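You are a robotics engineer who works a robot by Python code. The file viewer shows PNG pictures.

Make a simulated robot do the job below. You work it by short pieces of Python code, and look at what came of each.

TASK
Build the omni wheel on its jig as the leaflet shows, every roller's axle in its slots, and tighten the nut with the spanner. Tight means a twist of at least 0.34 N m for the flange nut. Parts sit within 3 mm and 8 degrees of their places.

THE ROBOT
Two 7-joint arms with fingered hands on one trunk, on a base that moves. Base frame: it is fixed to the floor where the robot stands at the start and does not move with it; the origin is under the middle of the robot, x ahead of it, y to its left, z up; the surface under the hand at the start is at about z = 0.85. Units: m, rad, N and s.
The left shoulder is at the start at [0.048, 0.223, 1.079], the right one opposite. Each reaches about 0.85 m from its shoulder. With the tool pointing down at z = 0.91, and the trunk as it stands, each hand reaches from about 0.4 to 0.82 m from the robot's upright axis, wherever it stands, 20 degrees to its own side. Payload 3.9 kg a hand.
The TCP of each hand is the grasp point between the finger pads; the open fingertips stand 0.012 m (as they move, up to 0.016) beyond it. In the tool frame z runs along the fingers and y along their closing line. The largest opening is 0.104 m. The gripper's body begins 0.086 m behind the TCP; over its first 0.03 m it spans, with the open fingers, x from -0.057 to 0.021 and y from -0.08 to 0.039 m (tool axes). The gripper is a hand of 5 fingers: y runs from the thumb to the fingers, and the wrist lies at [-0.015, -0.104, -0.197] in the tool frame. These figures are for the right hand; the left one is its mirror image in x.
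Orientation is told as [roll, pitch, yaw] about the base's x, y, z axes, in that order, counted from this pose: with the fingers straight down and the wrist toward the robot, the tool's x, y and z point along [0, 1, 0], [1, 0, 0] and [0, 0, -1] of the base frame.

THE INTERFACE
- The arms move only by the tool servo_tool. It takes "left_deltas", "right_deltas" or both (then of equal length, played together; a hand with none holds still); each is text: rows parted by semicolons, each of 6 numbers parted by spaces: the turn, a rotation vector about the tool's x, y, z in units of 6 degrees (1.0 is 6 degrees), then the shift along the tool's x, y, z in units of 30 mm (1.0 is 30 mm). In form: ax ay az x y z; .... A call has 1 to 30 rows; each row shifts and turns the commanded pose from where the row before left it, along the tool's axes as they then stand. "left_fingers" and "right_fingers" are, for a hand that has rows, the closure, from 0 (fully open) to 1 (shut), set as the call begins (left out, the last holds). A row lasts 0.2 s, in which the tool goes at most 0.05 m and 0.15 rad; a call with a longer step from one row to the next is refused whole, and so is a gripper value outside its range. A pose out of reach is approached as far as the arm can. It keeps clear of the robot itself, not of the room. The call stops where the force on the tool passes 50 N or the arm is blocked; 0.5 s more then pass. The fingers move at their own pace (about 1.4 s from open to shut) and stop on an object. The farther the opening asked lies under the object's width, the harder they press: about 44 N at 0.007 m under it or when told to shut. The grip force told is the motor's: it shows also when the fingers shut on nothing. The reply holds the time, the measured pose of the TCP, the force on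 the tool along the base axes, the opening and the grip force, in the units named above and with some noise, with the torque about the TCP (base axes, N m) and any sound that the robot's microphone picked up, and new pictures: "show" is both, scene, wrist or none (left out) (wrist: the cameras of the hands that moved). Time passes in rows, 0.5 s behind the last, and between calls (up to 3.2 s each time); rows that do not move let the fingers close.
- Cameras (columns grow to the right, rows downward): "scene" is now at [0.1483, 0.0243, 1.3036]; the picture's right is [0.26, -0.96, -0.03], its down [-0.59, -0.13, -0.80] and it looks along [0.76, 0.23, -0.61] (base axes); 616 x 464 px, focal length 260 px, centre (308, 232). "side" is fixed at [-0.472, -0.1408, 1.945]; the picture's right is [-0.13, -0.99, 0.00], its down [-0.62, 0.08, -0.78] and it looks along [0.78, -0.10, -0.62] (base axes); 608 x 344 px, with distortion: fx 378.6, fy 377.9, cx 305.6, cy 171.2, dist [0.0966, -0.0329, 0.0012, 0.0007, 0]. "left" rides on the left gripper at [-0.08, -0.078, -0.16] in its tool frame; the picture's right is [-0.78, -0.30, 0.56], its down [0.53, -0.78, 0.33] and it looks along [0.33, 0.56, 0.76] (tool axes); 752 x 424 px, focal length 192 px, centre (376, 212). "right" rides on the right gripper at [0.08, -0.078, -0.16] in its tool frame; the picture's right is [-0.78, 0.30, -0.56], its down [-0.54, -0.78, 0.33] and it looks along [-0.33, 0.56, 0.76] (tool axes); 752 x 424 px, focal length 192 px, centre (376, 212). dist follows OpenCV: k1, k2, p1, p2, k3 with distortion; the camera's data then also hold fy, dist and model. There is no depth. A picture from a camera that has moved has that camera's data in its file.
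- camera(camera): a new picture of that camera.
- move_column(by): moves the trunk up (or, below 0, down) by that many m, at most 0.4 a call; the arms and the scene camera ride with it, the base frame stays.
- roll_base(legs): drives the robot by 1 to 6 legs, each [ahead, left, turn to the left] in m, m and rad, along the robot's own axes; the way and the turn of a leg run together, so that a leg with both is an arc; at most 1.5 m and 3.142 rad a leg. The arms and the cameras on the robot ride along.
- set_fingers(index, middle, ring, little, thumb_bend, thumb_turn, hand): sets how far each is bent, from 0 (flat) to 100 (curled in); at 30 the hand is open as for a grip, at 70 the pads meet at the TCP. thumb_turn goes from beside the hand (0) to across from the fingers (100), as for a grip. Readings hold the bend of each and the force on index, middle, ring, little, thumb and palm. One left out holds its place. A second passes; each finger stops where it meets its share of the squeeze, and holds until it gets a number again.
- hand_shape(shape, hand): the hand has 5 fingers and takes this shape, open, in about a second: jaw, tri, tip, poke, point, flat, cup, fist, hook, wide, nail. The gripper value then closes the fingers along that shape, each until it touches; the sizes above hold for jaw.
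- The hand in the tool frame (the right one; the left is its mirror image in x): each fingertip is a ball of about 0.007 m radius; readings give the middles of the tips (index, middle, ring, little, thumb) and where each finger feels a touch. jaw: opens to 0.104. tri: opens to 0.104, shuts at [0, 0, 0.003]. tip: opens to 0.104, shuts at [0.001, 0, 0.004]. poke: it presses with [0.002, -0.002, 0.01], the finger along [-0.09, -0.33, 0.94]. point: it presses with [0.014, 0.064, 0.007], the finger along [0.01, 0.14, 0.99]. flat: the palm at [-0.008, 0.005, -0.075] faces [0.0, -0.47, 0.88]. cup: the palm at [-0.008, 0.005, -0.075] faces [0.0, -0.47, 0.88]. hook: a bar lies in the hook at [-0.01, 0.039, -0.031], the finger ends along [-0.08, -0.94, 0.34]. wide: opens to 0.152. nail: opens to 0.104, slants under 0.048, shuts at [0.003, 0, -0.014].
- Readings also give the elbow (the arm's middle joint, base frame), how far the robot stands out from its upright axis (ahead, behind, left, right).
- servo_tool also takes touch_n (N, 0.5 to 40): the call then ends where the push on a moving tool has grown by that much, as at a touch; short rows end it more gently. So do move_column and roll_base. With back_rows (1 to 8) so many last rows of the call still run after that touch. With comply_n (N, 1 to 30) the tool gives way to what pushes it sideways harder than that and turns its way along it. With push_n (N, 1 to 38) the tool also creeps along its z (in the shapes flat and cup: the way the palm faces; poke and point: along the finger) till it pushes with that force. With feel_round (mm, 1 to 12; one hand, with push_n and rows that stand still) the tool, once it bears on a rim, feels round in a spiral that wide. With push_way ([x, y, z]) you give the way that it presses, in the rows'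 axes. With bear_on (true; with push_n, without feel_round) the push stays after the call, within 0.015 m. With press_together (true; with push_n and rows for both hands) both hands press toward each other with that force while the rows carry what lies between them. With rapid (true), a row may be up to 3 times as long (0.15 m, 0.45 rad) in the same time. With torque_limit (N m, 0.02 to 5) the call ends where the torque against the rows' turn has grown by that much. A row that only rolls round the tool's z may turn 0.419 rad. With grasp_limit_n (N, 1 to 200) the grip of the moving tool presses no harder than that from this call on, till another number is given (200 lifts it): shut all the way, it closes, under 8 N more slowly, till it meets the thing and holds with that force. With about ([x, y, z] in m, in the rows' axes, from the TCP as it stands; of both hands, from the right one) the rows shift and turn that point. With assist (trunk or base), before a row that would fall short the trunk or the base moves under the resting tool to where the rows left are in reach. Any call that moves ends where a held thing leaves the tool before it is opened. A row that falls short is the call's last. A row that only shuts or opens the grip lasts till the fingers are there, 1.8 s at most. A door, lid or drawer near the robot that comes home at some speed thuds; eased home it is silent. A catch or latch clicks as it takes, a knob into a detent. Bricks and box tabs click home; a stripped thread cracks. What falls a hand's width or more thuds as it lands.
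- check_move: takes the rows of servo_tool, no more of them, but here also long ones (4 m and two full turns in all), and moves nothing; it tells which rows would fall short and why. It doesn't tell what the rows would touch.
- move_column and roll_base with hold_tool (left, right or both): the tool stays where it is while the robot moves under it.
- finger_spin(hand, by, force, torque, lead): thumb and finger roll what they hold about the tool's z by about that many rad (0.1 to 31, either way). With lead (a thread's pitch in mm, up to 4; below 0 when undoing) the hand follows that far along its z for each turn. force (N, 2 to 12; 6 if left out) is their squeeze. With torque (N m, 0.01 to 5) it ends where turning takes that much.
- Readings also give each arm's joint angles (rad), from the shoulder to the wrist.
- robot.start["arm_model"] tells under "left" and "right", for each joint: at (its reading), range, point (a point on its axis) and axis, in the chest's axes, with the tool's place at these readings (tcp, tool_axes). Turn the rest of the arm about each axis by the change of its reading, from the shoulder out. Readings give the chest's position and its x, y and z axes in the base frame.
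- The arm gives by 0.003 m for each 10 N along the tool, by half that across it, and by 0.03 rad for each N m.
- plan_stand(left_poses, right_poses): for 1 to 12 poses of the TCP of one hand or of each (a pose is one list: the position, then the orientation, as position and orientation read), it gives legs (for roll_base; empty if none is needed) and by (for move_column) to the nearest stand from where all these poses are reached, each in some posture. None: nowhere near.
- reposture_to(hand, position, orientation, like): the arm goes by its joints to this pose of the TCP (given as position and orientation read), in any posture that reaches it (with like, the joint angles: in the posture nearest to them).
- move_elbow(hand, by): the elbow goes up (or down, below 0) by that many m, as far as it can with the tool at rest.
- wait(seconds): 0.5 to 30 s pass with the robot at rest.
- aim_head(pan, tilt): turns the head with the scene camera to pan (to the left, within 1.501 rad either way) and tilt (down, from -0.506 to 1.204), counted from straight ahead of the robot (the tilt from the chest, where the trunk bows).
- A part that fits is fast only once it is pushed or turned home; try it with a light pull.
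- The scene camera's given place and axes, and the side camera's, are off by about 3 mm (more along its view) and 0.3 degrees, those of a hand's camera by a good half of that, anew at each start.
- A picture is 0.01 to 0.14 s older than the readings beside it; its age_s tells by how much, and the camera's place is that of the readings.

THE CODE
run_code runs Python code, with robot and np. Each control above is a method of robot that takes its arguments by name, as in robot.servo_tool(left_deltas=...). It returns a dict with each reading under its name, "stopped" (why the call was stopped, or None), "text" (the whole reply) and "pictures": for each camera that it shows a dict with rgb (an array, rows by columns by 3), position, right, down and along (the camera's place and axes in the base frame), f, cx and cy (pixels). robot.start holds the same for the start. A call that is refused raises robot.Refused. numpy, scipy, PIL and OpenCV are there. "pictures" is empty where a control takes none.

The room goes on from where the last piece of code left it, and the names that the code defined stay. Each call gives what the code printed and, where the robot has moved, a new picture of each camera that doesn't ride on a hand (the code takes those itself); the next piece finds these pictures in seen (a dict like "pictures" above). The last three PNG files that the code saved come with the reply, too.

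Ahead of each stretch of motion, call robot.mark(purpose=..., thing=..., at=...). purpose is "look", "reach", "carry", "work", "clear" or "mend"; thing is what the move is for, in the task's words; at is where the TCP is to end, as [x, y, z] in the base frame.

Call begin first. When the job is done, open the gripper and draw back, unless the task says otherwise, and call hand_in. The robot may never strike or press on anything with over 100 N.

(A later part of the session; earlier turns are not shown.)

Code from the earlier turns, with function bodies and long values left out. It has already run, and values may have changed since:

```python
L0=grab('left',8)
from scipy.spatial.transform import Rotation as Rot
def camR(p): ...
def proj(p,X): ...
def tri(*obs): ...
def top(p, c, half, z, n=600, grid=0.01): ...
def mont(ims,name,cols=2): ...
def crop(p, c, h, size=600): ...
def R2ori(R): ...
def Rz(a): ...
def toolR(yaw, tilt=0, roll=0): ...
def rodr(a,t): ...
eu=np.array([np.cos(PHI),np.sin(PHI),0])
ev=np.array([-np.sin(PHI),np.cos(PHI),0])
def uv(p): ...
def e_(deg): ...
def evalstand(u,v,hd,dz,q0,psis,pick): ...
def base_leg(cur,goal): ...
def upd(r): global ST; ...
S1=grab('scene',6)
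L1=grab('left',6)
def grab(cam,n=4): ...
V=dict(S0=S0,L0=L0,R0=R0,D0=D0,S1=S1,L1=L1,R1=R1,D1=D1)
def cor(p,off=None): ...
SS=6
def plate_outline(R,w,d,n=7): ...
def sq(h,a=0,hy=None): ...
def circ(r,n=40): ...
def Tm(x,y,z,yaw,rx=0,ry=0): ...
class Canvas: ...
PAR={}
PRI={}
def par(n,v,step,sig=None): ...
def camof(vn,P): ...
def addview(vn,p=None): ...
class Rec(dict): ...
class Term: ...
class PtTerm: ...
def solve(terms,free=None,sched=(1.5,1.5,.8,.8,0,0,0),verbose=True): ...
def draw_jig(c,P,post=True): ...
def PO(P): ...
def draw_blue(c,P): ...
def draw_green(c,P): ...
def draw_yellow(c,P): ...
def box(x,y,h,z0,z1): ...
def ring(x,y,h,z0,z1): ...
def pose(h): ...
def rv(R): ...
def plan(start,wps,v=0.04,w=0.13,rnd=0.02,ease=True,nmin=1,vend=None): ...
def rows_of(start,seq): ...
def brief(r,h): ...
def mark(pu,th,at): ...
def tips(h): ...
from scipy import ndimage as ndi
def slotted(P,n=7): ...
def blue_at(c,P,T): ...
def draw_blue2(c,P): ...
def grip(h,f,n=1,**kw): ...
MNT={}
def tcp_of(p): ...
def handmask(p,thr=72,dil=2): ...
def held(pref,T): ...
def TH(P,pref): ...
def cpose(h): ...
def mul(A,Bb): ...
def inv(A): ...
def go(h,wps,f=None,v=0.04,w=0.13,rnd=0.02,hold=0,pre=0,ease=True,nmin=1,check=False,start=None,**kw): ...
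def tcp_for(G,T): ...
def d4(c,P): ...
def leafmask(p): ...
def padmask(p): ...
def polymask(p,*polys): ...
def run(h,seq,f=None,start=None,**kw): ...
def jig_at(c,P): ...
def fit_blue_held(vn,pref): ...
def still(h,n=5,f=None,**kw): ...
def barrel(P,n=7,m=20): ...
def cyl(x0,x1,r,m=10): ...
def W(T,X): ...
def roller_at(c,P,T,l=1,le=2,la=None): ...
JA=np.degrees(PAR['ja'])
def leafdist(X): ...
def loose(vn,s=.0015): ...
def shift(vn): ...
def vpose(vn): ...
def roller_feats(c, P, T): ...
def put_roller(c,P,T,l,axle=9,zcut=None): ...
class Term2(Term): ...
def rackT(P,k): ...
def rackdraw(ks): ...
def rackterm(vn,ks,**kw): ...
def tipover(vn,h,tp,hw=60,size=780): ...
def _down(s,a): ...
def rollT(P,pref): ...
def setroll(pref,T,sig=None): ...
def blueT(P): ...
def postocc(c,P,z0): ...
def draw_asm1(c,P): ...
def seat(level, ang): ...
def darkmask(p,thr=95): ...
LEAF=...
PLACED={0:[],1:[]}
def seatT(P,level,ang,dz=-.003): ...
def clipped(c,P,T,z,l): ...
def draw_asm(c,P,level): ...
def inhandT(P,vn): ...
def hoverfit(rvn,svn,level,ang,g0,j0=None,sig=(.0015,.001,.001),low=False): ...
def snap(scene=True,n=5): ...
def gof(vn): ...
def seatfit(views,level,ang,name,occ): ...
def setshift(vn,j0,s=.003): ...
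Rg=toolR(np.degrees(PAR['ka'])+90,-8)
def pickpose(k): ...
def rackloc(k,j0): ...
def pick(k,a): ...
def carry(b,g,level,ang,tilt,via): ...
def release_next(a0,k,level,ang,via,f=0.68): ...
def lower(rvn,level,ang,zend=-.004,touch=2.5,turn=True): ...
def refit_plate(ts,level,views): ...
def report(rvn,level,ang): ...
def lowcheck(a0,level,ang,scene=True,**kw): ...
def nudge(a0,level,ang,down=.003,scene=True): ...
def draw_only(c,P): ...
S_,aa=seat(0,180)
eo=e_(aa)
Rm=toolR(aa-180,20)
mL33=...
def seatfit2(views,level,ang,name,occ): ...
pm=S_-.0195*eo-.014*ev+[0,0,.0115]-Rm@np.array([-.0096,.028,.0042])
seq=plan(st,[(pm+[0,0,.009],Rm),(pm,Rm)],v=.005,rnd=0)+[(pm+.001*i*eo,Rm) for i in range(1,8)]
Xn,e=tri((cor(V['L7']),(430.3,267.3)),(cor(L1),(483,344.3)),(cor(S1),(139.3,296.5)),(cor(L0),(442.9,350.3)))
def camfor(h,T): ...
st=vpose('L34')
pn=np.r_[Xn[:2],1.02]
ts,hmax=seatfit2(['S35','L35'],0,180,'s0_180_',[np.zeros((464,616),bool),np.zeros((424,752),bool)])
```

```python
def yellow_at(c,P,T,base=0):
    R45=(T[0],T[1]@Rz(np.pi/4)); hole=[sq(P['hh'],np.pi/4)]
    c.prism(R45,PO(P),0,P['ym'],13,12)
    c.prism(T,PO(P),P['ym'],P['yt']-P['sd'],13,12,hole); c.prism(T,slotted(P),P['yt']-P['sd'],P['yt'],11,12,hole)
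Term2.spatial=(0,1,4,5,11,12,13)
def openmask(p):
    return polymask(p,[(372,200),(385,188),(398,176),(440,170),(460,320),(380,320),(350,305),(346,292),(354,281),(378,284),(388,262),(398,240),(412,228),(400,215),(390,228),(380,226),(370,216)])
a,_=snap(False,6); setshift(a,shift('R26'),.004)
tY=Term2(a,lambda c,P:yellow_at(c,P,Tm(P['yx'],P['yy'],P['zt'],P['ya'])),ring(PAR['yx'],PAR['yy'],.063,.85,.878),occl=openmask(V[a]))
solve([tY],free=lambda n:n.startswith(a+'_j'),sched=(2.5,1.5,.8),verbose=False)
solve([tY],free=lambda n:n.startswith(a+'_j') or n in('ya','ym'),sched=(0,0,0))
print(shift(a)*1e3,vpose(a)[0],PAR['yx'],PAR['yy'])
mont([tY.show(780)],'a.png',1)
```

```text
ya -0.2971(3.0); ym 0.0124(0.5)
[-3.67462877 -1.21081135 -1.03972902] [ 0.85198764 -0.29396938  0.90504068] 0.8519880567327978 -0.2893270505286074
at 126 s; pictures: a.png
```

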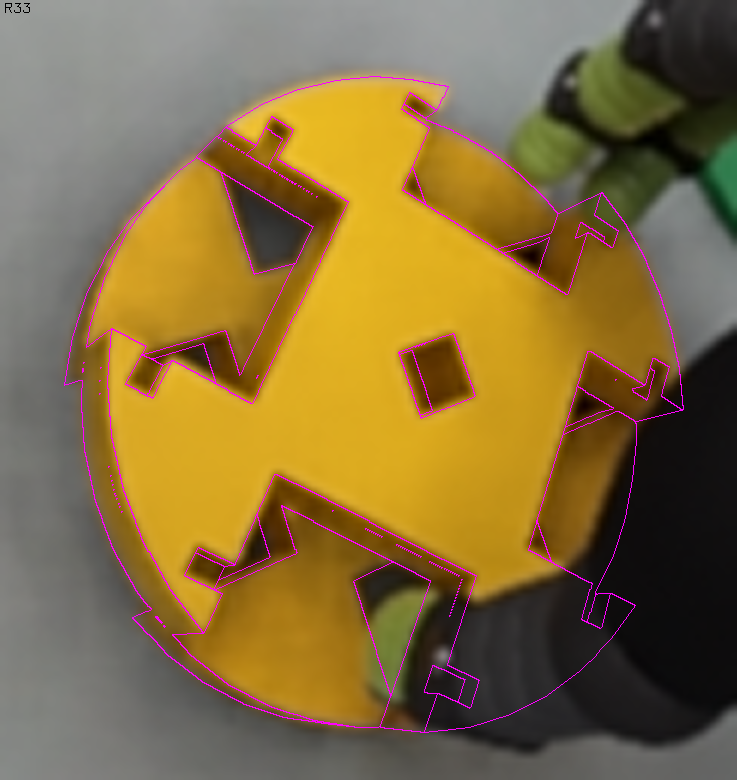

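```python
py=np.array([PAR['yx'],PAR['yy'],PAR['zt']+PAR['yt']]); Ry=toolR(np.degrees(PAR['ya'])+90)
mark('reach','yellow plate',py)
pg=py+Ry[:,1]*.001+[0,0,0.0]
r=go('right',[(pg+[0,0,.019],Ry),(pg,Ry)],start=vpose(a),v=.007,rnd=0,touch_n=3)
if not r['stopped']:
    grip('right',1.0,grasp_limit_n=24)
    b,_=snap(False,5); setshift(b,shift(a),.002)
    mont([crop(V[b],(365,255),70,780)],'a.png',1); print(b)
```

```text
t 128.3 stop None | p [ 0.8546 -0.2866  0.8786] uv [ 0.6684 -0.6048] ori [ 0.1 -0.3 73.5] | F [0.6, -0.1, 1.1] T [-0.02, -0.01, -0.02] w 0.0731 g 0.0 ff [0.1, 0.1, 0.0, 0.0, 0.0, 0.0]
   > right joints allow a turn about the tool's z of: [3.84, -0.873]
   cam [ 0.8543 -0.2864  0.8793] err mm [2.  1.9 2.6] deg [0.45 0.07 0.32] | read err [1.5 0.5 2.5] cam-read [-0.3  0.2  0.7] q [1.218, 1.196, -0.862, 1.136, 1.852, -1.372, -1.011]
t 129.7 stop None | p [ 0.8545 -0.2869  0.8785] uv [ 0.6682 -0.605 ] ori [ 0.2 -0.3 73.5] | F [-0.9, -0.6, -0.2] T [0.0, 0.0, 0.02] w 0.051 g 24.0 ff [9.8, 9.5, 0.0, 0.0, 19.6, 0.1]
   > left_mean force: [-0.11, -0.08, 0.32]
   > right_mean force: [-0.11, 0.13, -0.04]
   > right_touch: [[0.0084, 0.0287, 0.0047], [-0.0087, 0.0286, 0.0048], -, -, [0.0009, -0.0292, 0.0035]]
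   > right joints allow a turn about the tool's z of: [3.84, -0.873]
   tips [[0.0075, 0.0331, 0.0044], [-0.0092, 0.0327, 0.0042], [0.0002, -0.0347, 0.0036]]
R34
at 130 s; pictures: scene, side, a.png
```

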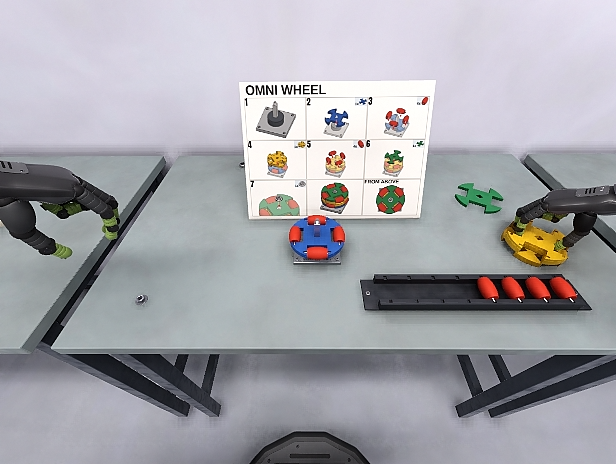

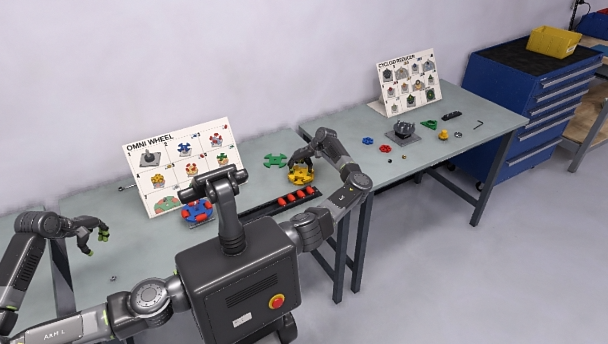

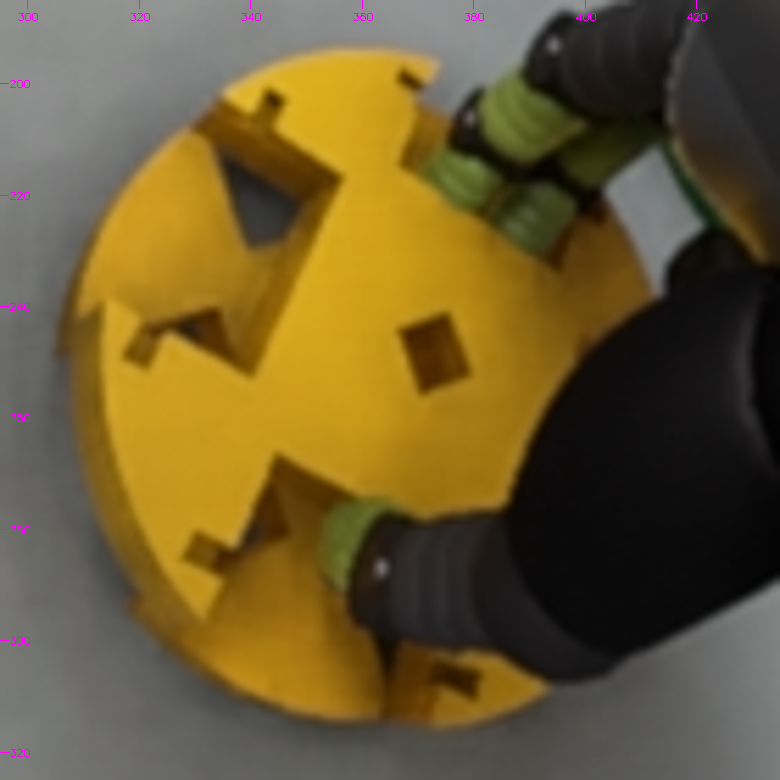

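```python
mY=polymask(V['R34'],[(368,215),(378,202),(388,195),(395,184),(440,170),(460,320),(398,310),(380,304),(360,301),(350,286),(353,275),(362,271),(384,274),(388,258),(398,244),(411,236),(408,226),(398,226),(394,234),(382,228)])
def heldT(P,vn):
    p,R=tcp_of(V[vn]); p=p+np.array([P['%s_j%d'%(vn,i)] for i in range(3)])@camR(V[vn])
    return mul((p,R),(np.array([P[vn+'x'],P[vn+'y'],P[vn+'z']]),Rot.from_rotvec([P[vn+'r'],P[vn+'s'],P[vn+'a']]).as_matrix()@G0R))
def setheld(vn,G,sig=(.002,.002,.002,.03,.03,.03)):
    w=rv(G[1]@G0R.T)
    for n,v,sg,stp in zip('xyzrsa',np.r_[G[0],w],sig,(3e-4,)*3+(8e-3,)*3): par(vn+n,v,stp,sg)
def getG(vn): return mul(inv(vpose(vn)),heldT(PAR,vn))
G=mul(inv(vpose('R34')),Tm(PAR['yx'],PAR['yy'],PAR['zt'],PAR['ya'])); G0R=G[1].copy(); setheld('R34',G,(.002,.002,.002,.01,.01,.03))
t=Term2('R34',lambda c,P:yellow_at(c,P,heldT(P,'R34')),ring(PAR['yx'],PAR['yy'],.063,.85,.878),occl=mY)
solve([t],free=lambda n:n[:-1]=='R34',sched=(1.5,.8,0,0)); GY=getG('R34')
tg=tcp_for(GY,Tm(PAR['jx'],PAR['jy'],.940,PAR['ja']-np.pi/4)); print(np.degrees(R2ori(tg[1])),tg[0])
st=vpose('R34')
mark('carry','yellow plate',tg[0]-[0,0,.051])
r=go('right',[(st[0]+[0,0,.06],st[1]),(np.r_[(.6*st[0]+.4*tg[0])[:2],.985]-.01*eu,tg[1]),(tg[0]+[0,0,.016]-.06*ev,tg[1]),tg],start=st,v=.035,rnd=.03,hold=1)
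a,s=snap(n=6); addview('L36',grab('left',4))
mont([t.show(780),crop(V[a],(365,255),75,780),crop(V[s],(318,220),45,780),crop(V['L36'],(.656,.146,.92),45,780)],'a.png'); print(a,s)
```

```text
R34a 0.0058(3.1); R34r 0.0043(4.8); R34s -0.0076(5.5); R34x 0.0000(0.2); R34y -0.0004(0.2); R34z 0.0295(0.3)
[ 0.64128242 -0.65856176 70.132187  ] [0.65632821 0.14622337 0.96949129]
t 134.3 stop None | p [0.657  0.1483 0.9647] uv [ 0.6614 -0.1271] ori [ 0.5 -0.3 70.1] | F [0.2, -0.2, -1.8] T [0.02, -0.01, 0.03] w 0.0466 g 23.7 ff [11.5, 11.5, 0.0, 0.0, 23.0, 0.0]
   > right_touch: [[0.0091, 0.029, 0.0036], [-0.0083, 0.0293, 0.004], -, -, [0.0003, -0.0287, 0.0028]]
   > right joints allow a turn about the tool's z of: [2.967, -1.92]
   cam [0.6586 0.1486 0.9669] err mm [ 2.3  2.3 -2.6] deg [-0.38  0.07 -0.19] | read err [-3.3  1.  -5.1] cam-read [1.6 0.3 2.2] q [1.541, 0.48, -1.108, 1.74, 1.248, -1.368, 0.387]
R35 S35
at 134 s; pictures: scene, side, a.png
```

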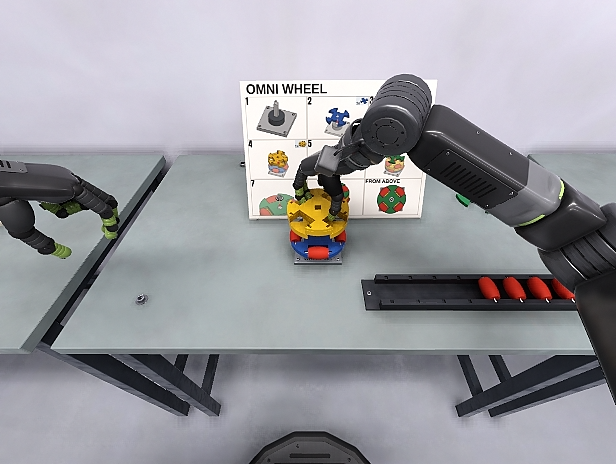

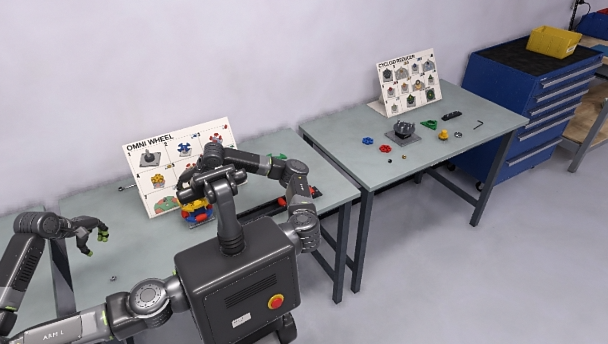

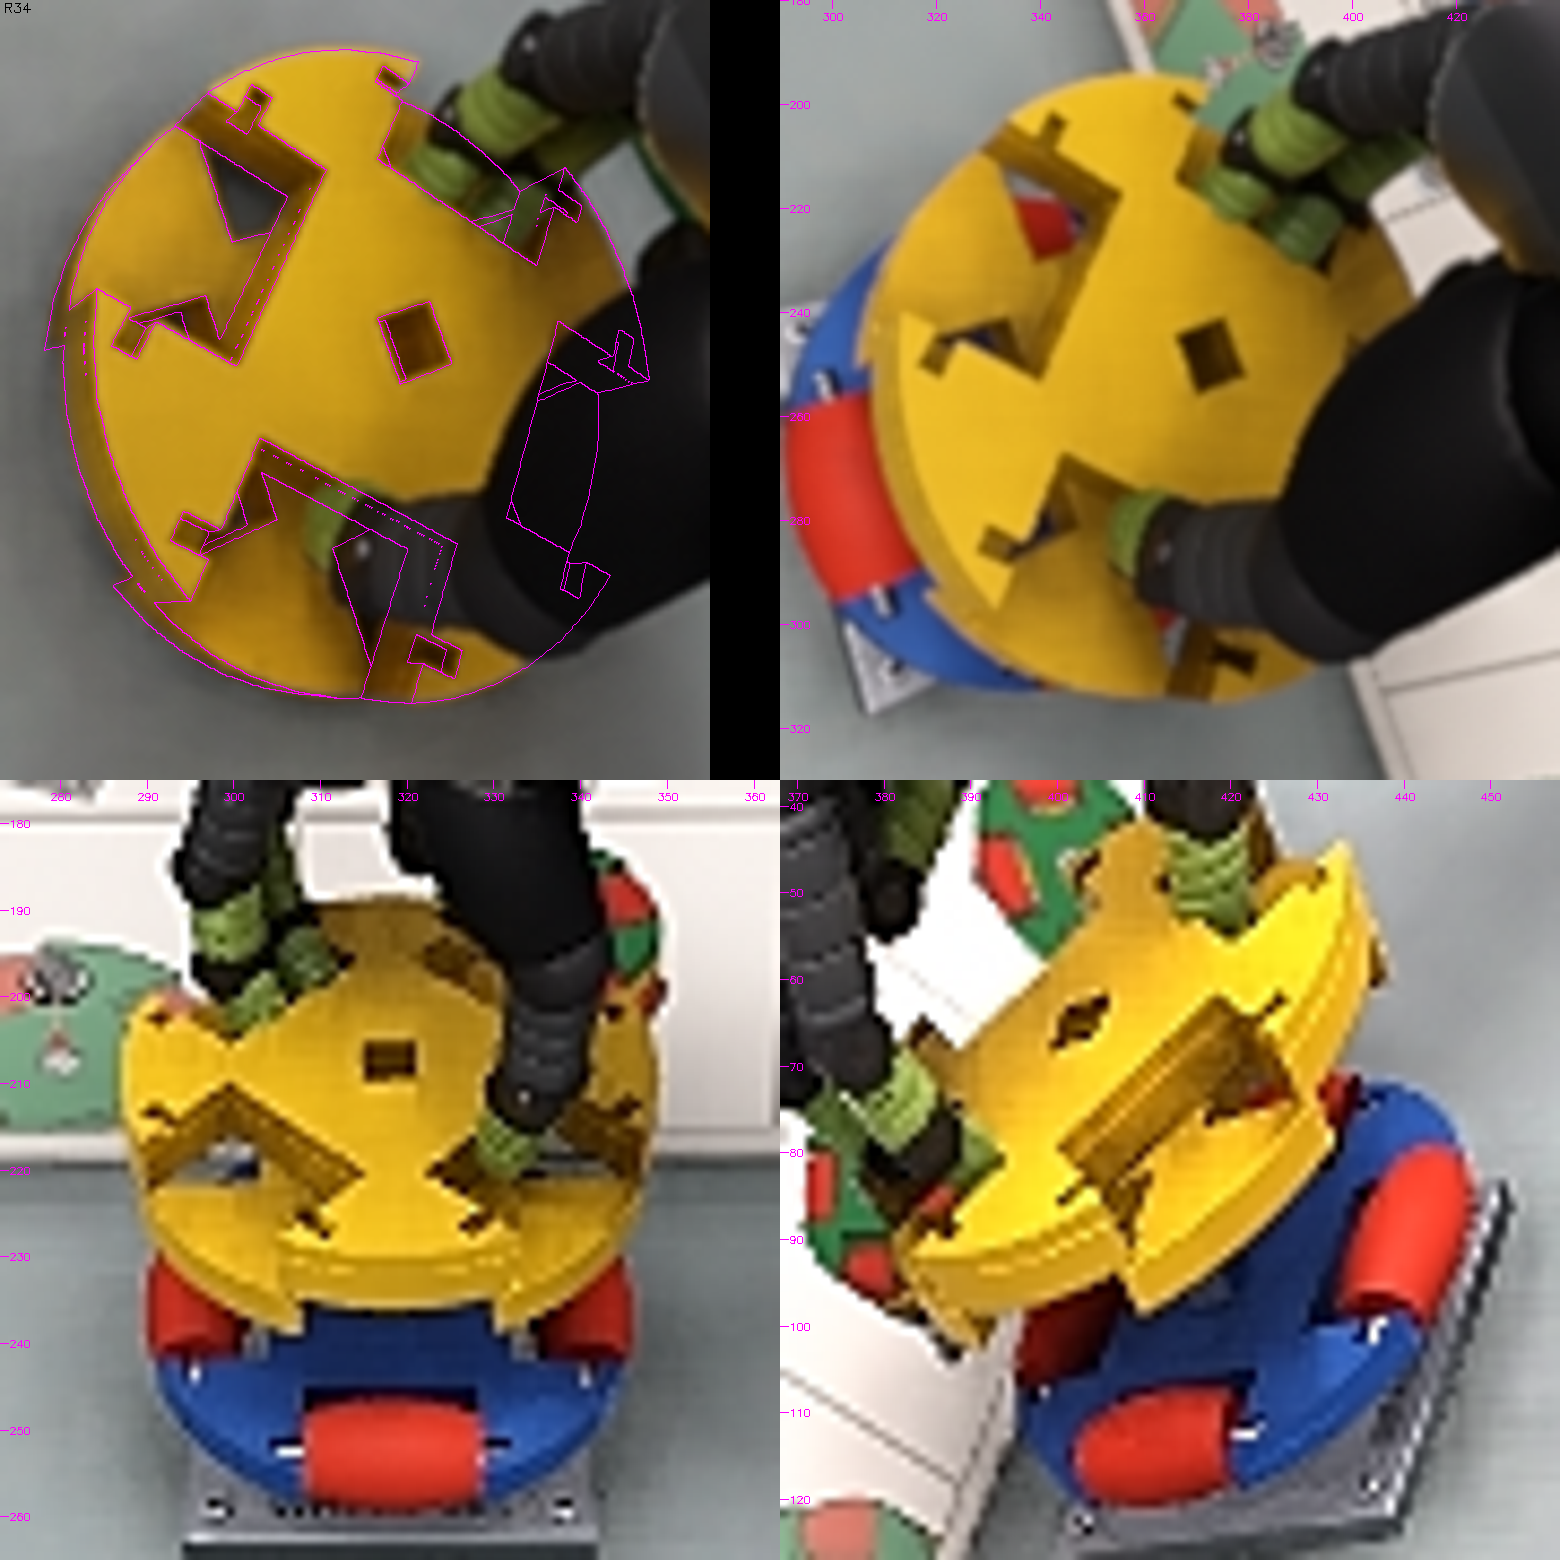

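```python
def lmask(vn):
    c=Canvas(cor(V[vn]),np.array([0,0,V[vn]['rgb'].shape[1],V[vn]['rgb'].shape[0]])); c.poly([LEAF+np.array([[0,0,0],[0,0,0],[.04,.0175,.08],[.04,.0175,.08]])],1); return ndi.binary_dilation(c.im[SS//2::SS,SS//2::SS]>0,iterations=1)
def yellowish(p):
    a=p['rgb'].astype(int); return (a[...,0]>a[...,2]+50)&(a[...,1]>.55*a[...,0])&(a[...,0]>a[...,1]+5)
def platefit(rvn,others,G,j0,level,drawp,hm,ztop,keep):
    setshift(rvn,j0,.003); setheld(rvn,G,(.001,.001,.001,.02,.02,.02))
    def d(c,P): draw_asm(c,P,level); drawp(c,P,heldT(P,rvn))
    z=heldT(PAR,rvn)[0][2]; pts=ring(.656,.146,.072,.85,.86)+ring(.656,.146,.066,z,z+ztop)
    ts=[Term2(rvn,d,pts,occl=hm|(lmask(rvn)&~ndi.binary_erosion(keep(V[rvn]))),ign=(9,))]
    for vn,sg in others:
        ts.append(Term2(vn,d,pts,occl=darkmask(V[vn])|(lmask(vn)&~ndi.binary_erosion(keep(V[vn]))),ign=(9,)))
        if sg is not None: setshift(vn,sg,.001)
    vs=[rvn]+[o[0] for o in others]
    solve(ts,free=lambda n:n.startswith(rvn+'_j'),sched=(2,1.2),verbose=False)
    solve(ts,free=lambda n:n[:-1]==rvn or any(n.startswith(v+'_j') for v in vs),sched=(.8,0,0,0),verbose=lambda n:n[:-1]==rvn)
    T=heldT(PAR,rvn); yaw=np.arctan2(T[1][1,0],T[1][0,0]); dy=(yaw-PAR['ja']+np.pi/4+np.pi/4)%(np.pi/2)-np.pi/4
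    print('shift',(shift(rvn)*1e3).round(1),'hole-jig mm',((T[0][:2]-[PAR['jx'],PAR['jy']])*1e3).round(1),'z',T[0][2].round(4),'yaw err',np.degrees(dy).round(2),'tilt',np.degrees(T[1][:2,2]).round(2))
    return ts,T,dy
ts,T,dy=platefit('R35',[('S35',np.zeros(3)),('L36',shift('L35'))],GY,np.array([-1.5e-3,-1.5e-3,-1.5e-3]),0,yellow_at,mY,.03,yellowish)
mont([t.show(520) for t in ts],'a.png',3)
```

```text
R35a -0.0076(3.0); R35r -0.0001(4.1); R35s -0.0194(4.9); R35x -0.0003(0.2); R35y -0.0003(0.2); R35z 0.0298(0.3)
shift [-2.5 -0.7 -2. ] hole-jig mm [0.1 1.5] z 0.9352 yaw err 0.57 tilt [-0.67  0.37]
at 134 s; pictures: a.png
```

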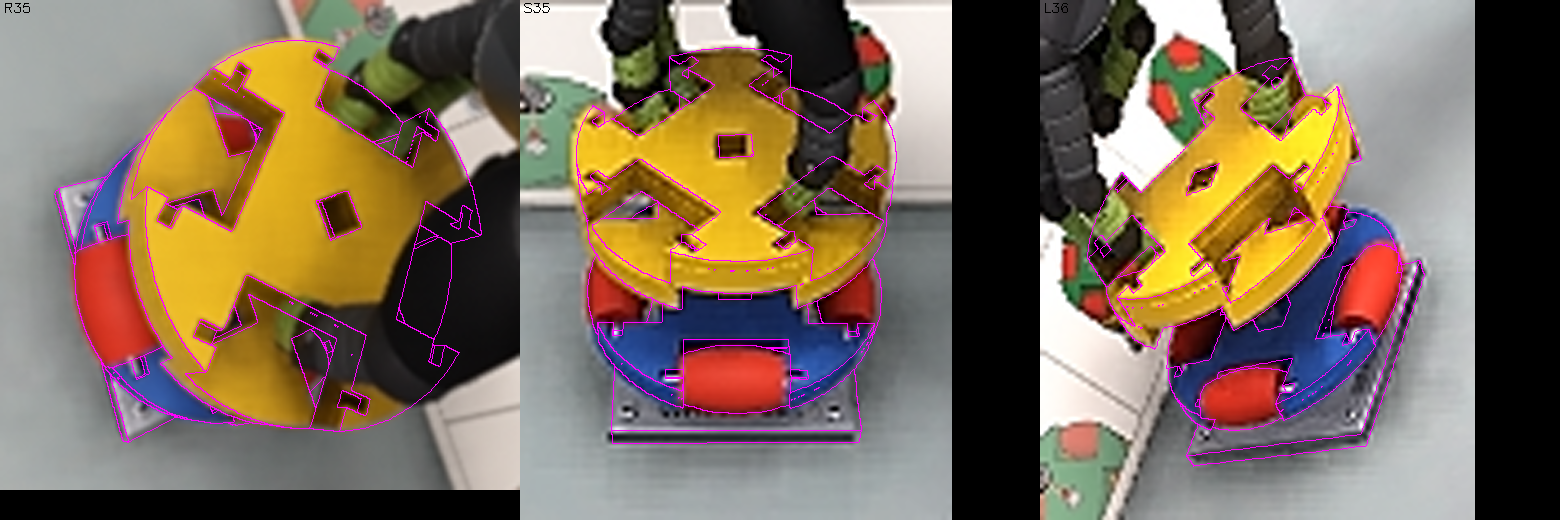

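```python
refit_plate(ts,0,['R35','S35','L36'])
T=heldT(PAR,'R35'); print(T[0]-[PAR['jx'],PAR['jy'],0])
GY=getG('R35'); st=vpose('R35')
yawt=0.5*(PAR['pa']+PAR['ja'])-np.pi/4
tg=tcp_for(GY,Tm(PAR['jx'],PAR['jy']-.0003,T[0][2]-.001,yawt))
dz=np.cumsum([0,.003,.003,.002,.002,.002,.002,.002])
r=run('right',[(tg[0]-[0,0,d],tg[1]) for d in dz],start=st,touch_n=4)
a,s=snap(n=5); addview('L37',grab('left',4))
ts,T,dy=platefit(a,[(s,shift('S35')),('L37',shift('L36'))],GY,shift('R35'),0,yellow_at,mY,.03,yellowish)
mont([t.show(520) for t in ts],'a.png',3)
```

```text
pa 0.4136(12.5); px 0.6554(0.3); py 0.1462(0.3)
[1.21757696e-04 1.46494542e-03 9.34844567e-01]
t 136.2 stop None | p [0.6588 0.1468 0.9488] uv [ 0.6625 -0.1292] ori [ 1.3 -0.2 69.1] | F [-2.1, -0.8, -0.8] T [-0.02, 0.06, 0.02] w 0.0467 g 23.9 ff [11.7, 11.2, 0.0, 0.1, 24.7, 0.0]
   > right_touch: [[0.0088, 0.0281, 0.0043], [-0.0092, 0.0278, 0.0043], -, -, [-0.0008, -0.0304, 0.0033]]
   > right joints allow a turn about the tool's z of: [2.967, -2.094]
   cam [0.6584 0.1461 0.9486] err mm [2.  0.2 0.9] deg [-0.22  0.05 -0.03] | cam-read [-0.4 -0.7 -0.2] chest [0.1795, -0.0479, 1.0874]
R36a 0.0076(3.7); R36r -0.0019(5.2); R36s 0.0281(6.3); R36x 0.0010(0.2); R36y -0.0005(0.2); R36z 0.0287(0.4)
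shift [-1.8 -0.9 -1.5] hole-jig mm [-1.  -0.8] z 0.9184 yaw err -1.27 tilt [ 2.6 -0.9]
at 136 s; pictures: scene, side, a.png
```

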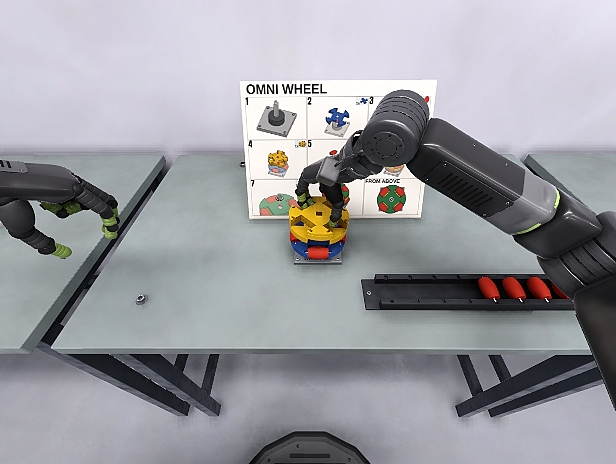

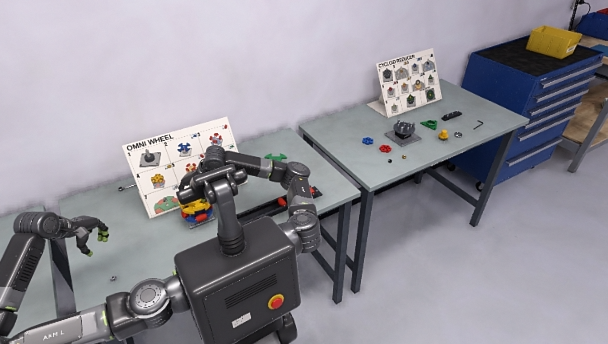

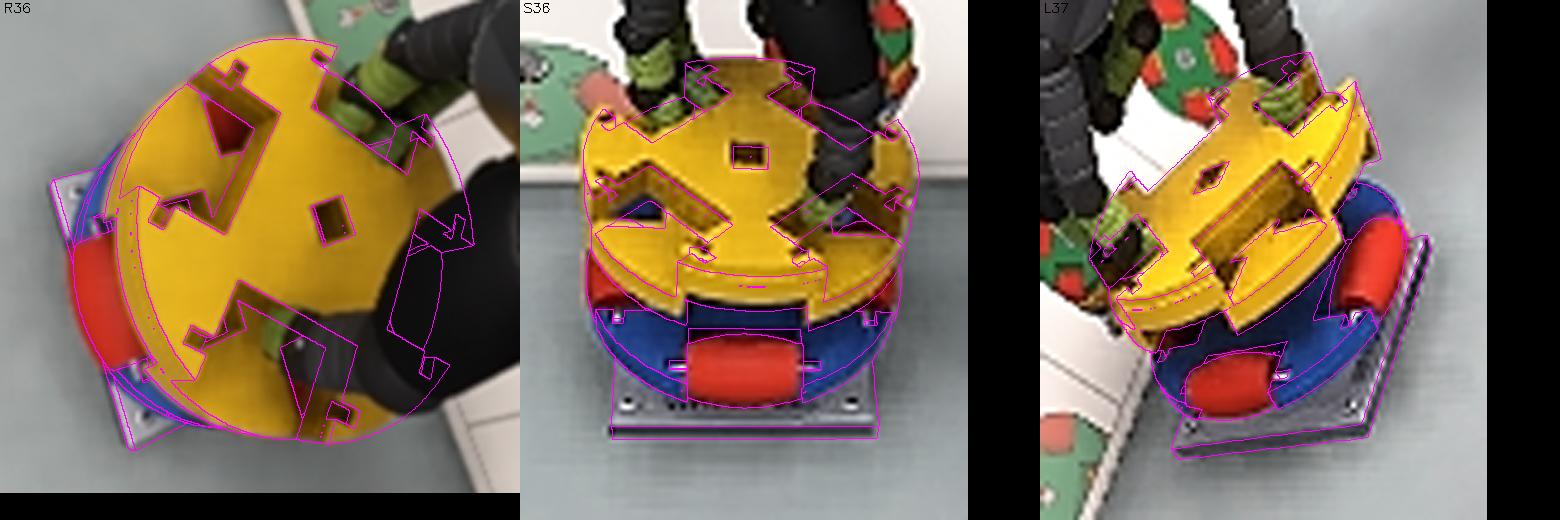

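```python
st=vpose('R36'); p1=st[0]+[-.0014,0,0]; R1=Rz(.008)@st[1]
dz=np.cumsum([.0005,.002,.003,.003,.004,.004,.003,.003,.002,.002,.002,.002,.002,.002])
r=run('right',[(p1-[0,0,d],R1) for d in dz],start=st,touch_n=6)
a,s=snap(n=5); addview('L38',grab('left',4))
ts,T,dy=platefit(a,[(s,shift('S35')),('L38',shift('L36'))],GY,shift('R36'),0,yellow_at,mY,.03,yellowish)
mont([t.show(520) for t in ts]+[crop(V[a],(365,255),75,520),crop(V[s],(318,230),40,520),crop(V['L38'],(.656,.146,.90),42,520)],'a.png',3)
```

```text
t 139.7 stop stopped in row 14 (right hand): the force on the tool changed by as much as was asked; the commanded pose now lies on the row's line, as far along as the tool got | p [0.6566 0.1475 0.9193] uv [ 0.6607 -0.1277] ori [ 1.4 -0.6 69.6] | F [-2.4, -1.1, 0.7] T [-0.09, -0.01, 0.0] w 0.0466 g 23.4 ff [11.5, 11.2, 0.0, 0.0, 24.8, 0.0]
   > right_touch: [[0.0093, 0.0282, 0.0044], [-0.009, 0.0283, 0.0035], -, -, [0.0011, -0.0302, 0.0029]]
   > right joints allow a turn about the tool's z of: [3.142, -2.094]
   > stopped in row 14 (right hand): the force on the tool changed by as much as was asked; the commanded pose now lies on the row's line, as far along as the tool got
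   cam [0.6591 0.1466 0.9191] err mm [3.9 1.4 6.5] deg [ 0.26 -0.07 -0.05] | cam-read [ 2.5 -0.9 -0.2] chest [0.1806, -0.0476, 1.0877]
R37a -0.0035(3.2); R37r -0.0030(4.2); R37s -0.0331(4.7); R37x -0.0006(0.1); R37y -0.0003(0.1); R37z 0.0297(0.3)
shift [-2.9 -0.3 -0.4] hole-jig mm [0.1 0. ] z 0.8891 yaw err -0.25 tilt [-0.77  0.04]
at 140 s; pictures: scene, side, a.png
```

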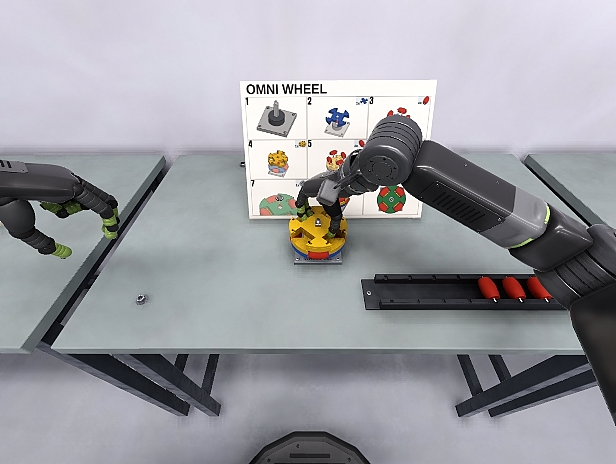

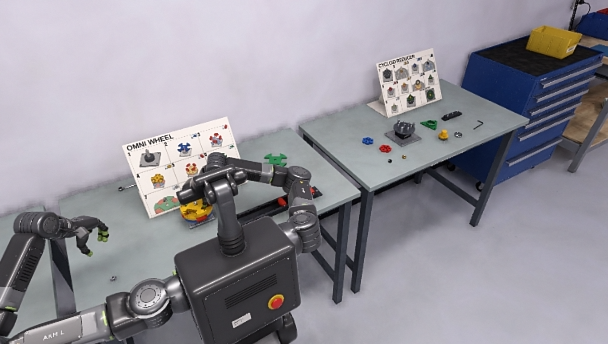

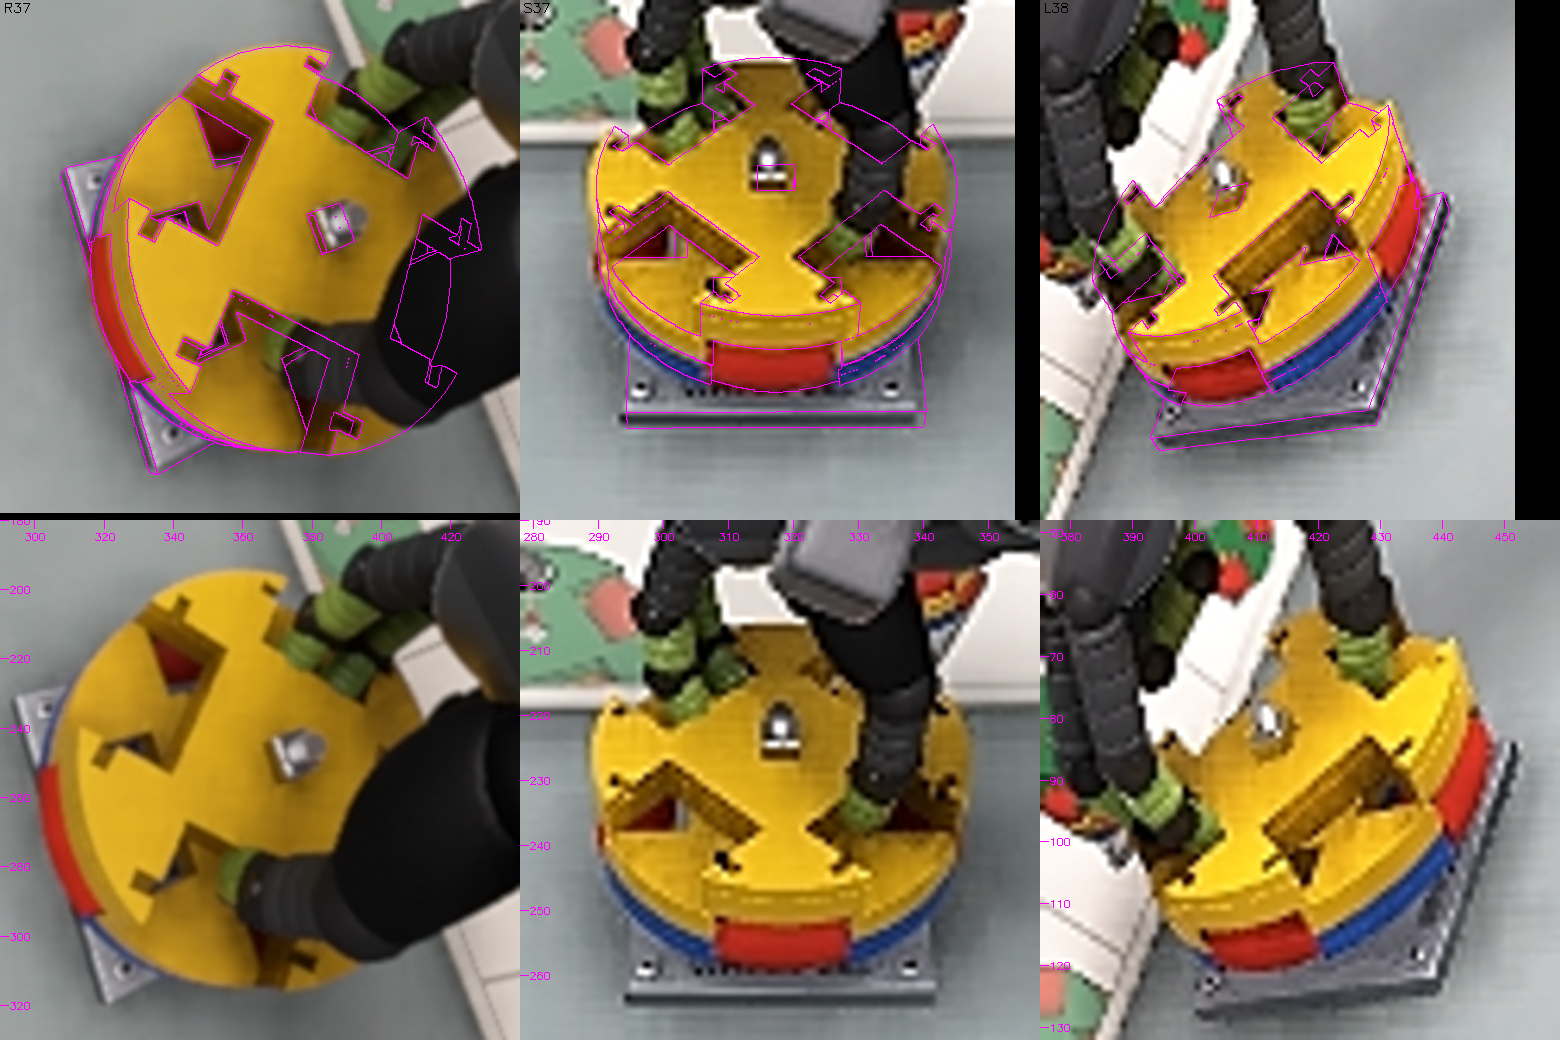

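```python
st=vpose('R37'); mark('clear','yellow plate',st[0]+[0,0,.04])
grip('right',.29,n=1)
pg=pickpose(4); mark('reach','roller',pg)
# fingers stay open until they are above the plate, then narrow on the way
go('right',[(st[0]+[0,0,.035],st[1]),(st[0]+[0,0,.045]-.04*ev-.015*eu,toolR(JA+52))],start=st,v=.03,w=.12,rnd=.015)
st=(cpose('right')[0]+shift('R37'),cpose('right')[1])
go('right',[(pg+[0,0,.06]+.02*ev,Rg),(pg+[0,0,.026],Rg)],f=.68,start=st,v=.035,w=.12,rnd=.03,hold=1)
a,ts2=rackloc(4,shift('R26'))
addview('Sy',grab('scene',10)); addview('Ly',grab('left',4)); setshift('Sy',np.zeros(3),.003); setshift('Ly',shift('L36'),.003)
par('qx',PAR['jx'],3e-4,.0004);par('qy',PAR['jy'],3e-4,.0004);par('qz',.8888,3e-4,.0005);par('qa',PAR['ja']-np.pi/4,6e-3,.04)
ts=[Term2(vn,lambda c,P:draw_asm(c,P,1),ring(.656,.146,.071,.85,.86)+ring(.656,.146,.06,.877,.918),ign=(9,),occl=lmask(vn)&~ndi.binary_erosion(yellowish(V[vn]))) for vn in('Sy','Ly')]
solve(ts,free=lambda n:n[:4] in('Sy_j','Ly_j'),sched=(2,1.2,.6),verbose=False)
solve(ts,free=lambda n:n in('qx','qy','qz','qa') or n[:4] in('Sy_j','Ly_j'),sched=(.5,0,0)); print(shift('Sy')*1e3,shift('Ly')*1e3)
mont([t.show(520) for t in ts]+[crop(V['Ly'],(.656,.146,.90),42,520)]+[t.show(520) for t in ts2],'a.png',3); print(a)
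```

```text
t 141.7 stop None | p [0.6572 0.1477 0.9201] uv [ 0.6614 -0.1278] ori [ 1.4 -0.6 69.6] | F [0.2, 0.4, 0.7] T [-0.01, 0.02, -0.01] w 0.0759 g 0.0 ff [0.1, 0.0, 0.0, 0.0, 0.1, 0.1]
   > left_mean force: [0.14, -0.16, 0.08]
   > right_mean force: [-0.62, 0.08, -0.47]
   > right joints allow a turn about the tool's z of: [3.142, -2.094]
   tips [[0.0087, 0.0435, 0.0039], [-0.0087, 0.044, 0.0041], [0.0002, -0.0451, 0.0025]]
t 143.1 stop None | p [0.6599 0.1024 0.9632] uv [ 0.6457 -0.1704] ori [-0.1  0.1 76.7] | F [-0.3, 0.0, 0.3] T [-0.04, -0.01, 0.05] w 0.0759 g 0.0 ff [0.0, 0.1, 0.1, 0.0, 0.1, 0.1]
   > right joints allow a turn about the tool's z of: [3.142, -2.793]
   cam [0.6603 0.1037 0.9638] err mm [1.8 0.1 0.1] deg [ 0.03 -0.13 -0.03] | read err [ 0.4 -2.6 -1.9] cam-read [0.4 1.3 0.6] q [1.496, 0.604, -1.049, 1.813, 1.351, -1.37, 0.218]
t 146.3 stop None | p [ 0.6791 -0.1888  0.9058] uv [ 0.5467 -0.4449] ori [-1.000e-01  7.900e+00  1.145e+02] | F [-0.5, 0.3, 0.7] T [0.01, 0.05, 0.04] w 0.0321 g 0.0 ff [0.0, 0.1, 0.0, 0.0, 0.0, 0.0]
   > right joints allow a turn about the tool's z of: [2.269, -2.269]
   cam [ 0.6808 -0.1871  0.906 ] err mm [6.3 0.9 2.5] deg [0.04 0.04 0.07] | read err [2.  0.2 2.5] cam-read [1.7 1.7 0.2] q [1.203, 1.262, -0.859, 1.824, 1.927, -1.576, -1.016]
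R38 shift [-1.9 -5.1  0. ] to go mm [ -4.4   4.2 -28.5] roller in tool [ 2.3  8.  36.3]
qa -0.3607(4.7); qx 0.6559(0.2); qy 0.1462(0.2); qz 0.8888(0.2)
[0.2464182  0.02407052 0.17206617] [1.26303924 1.99362001 1.17801398]
R38
at 146 s; pictures: scene, side, a.png
```

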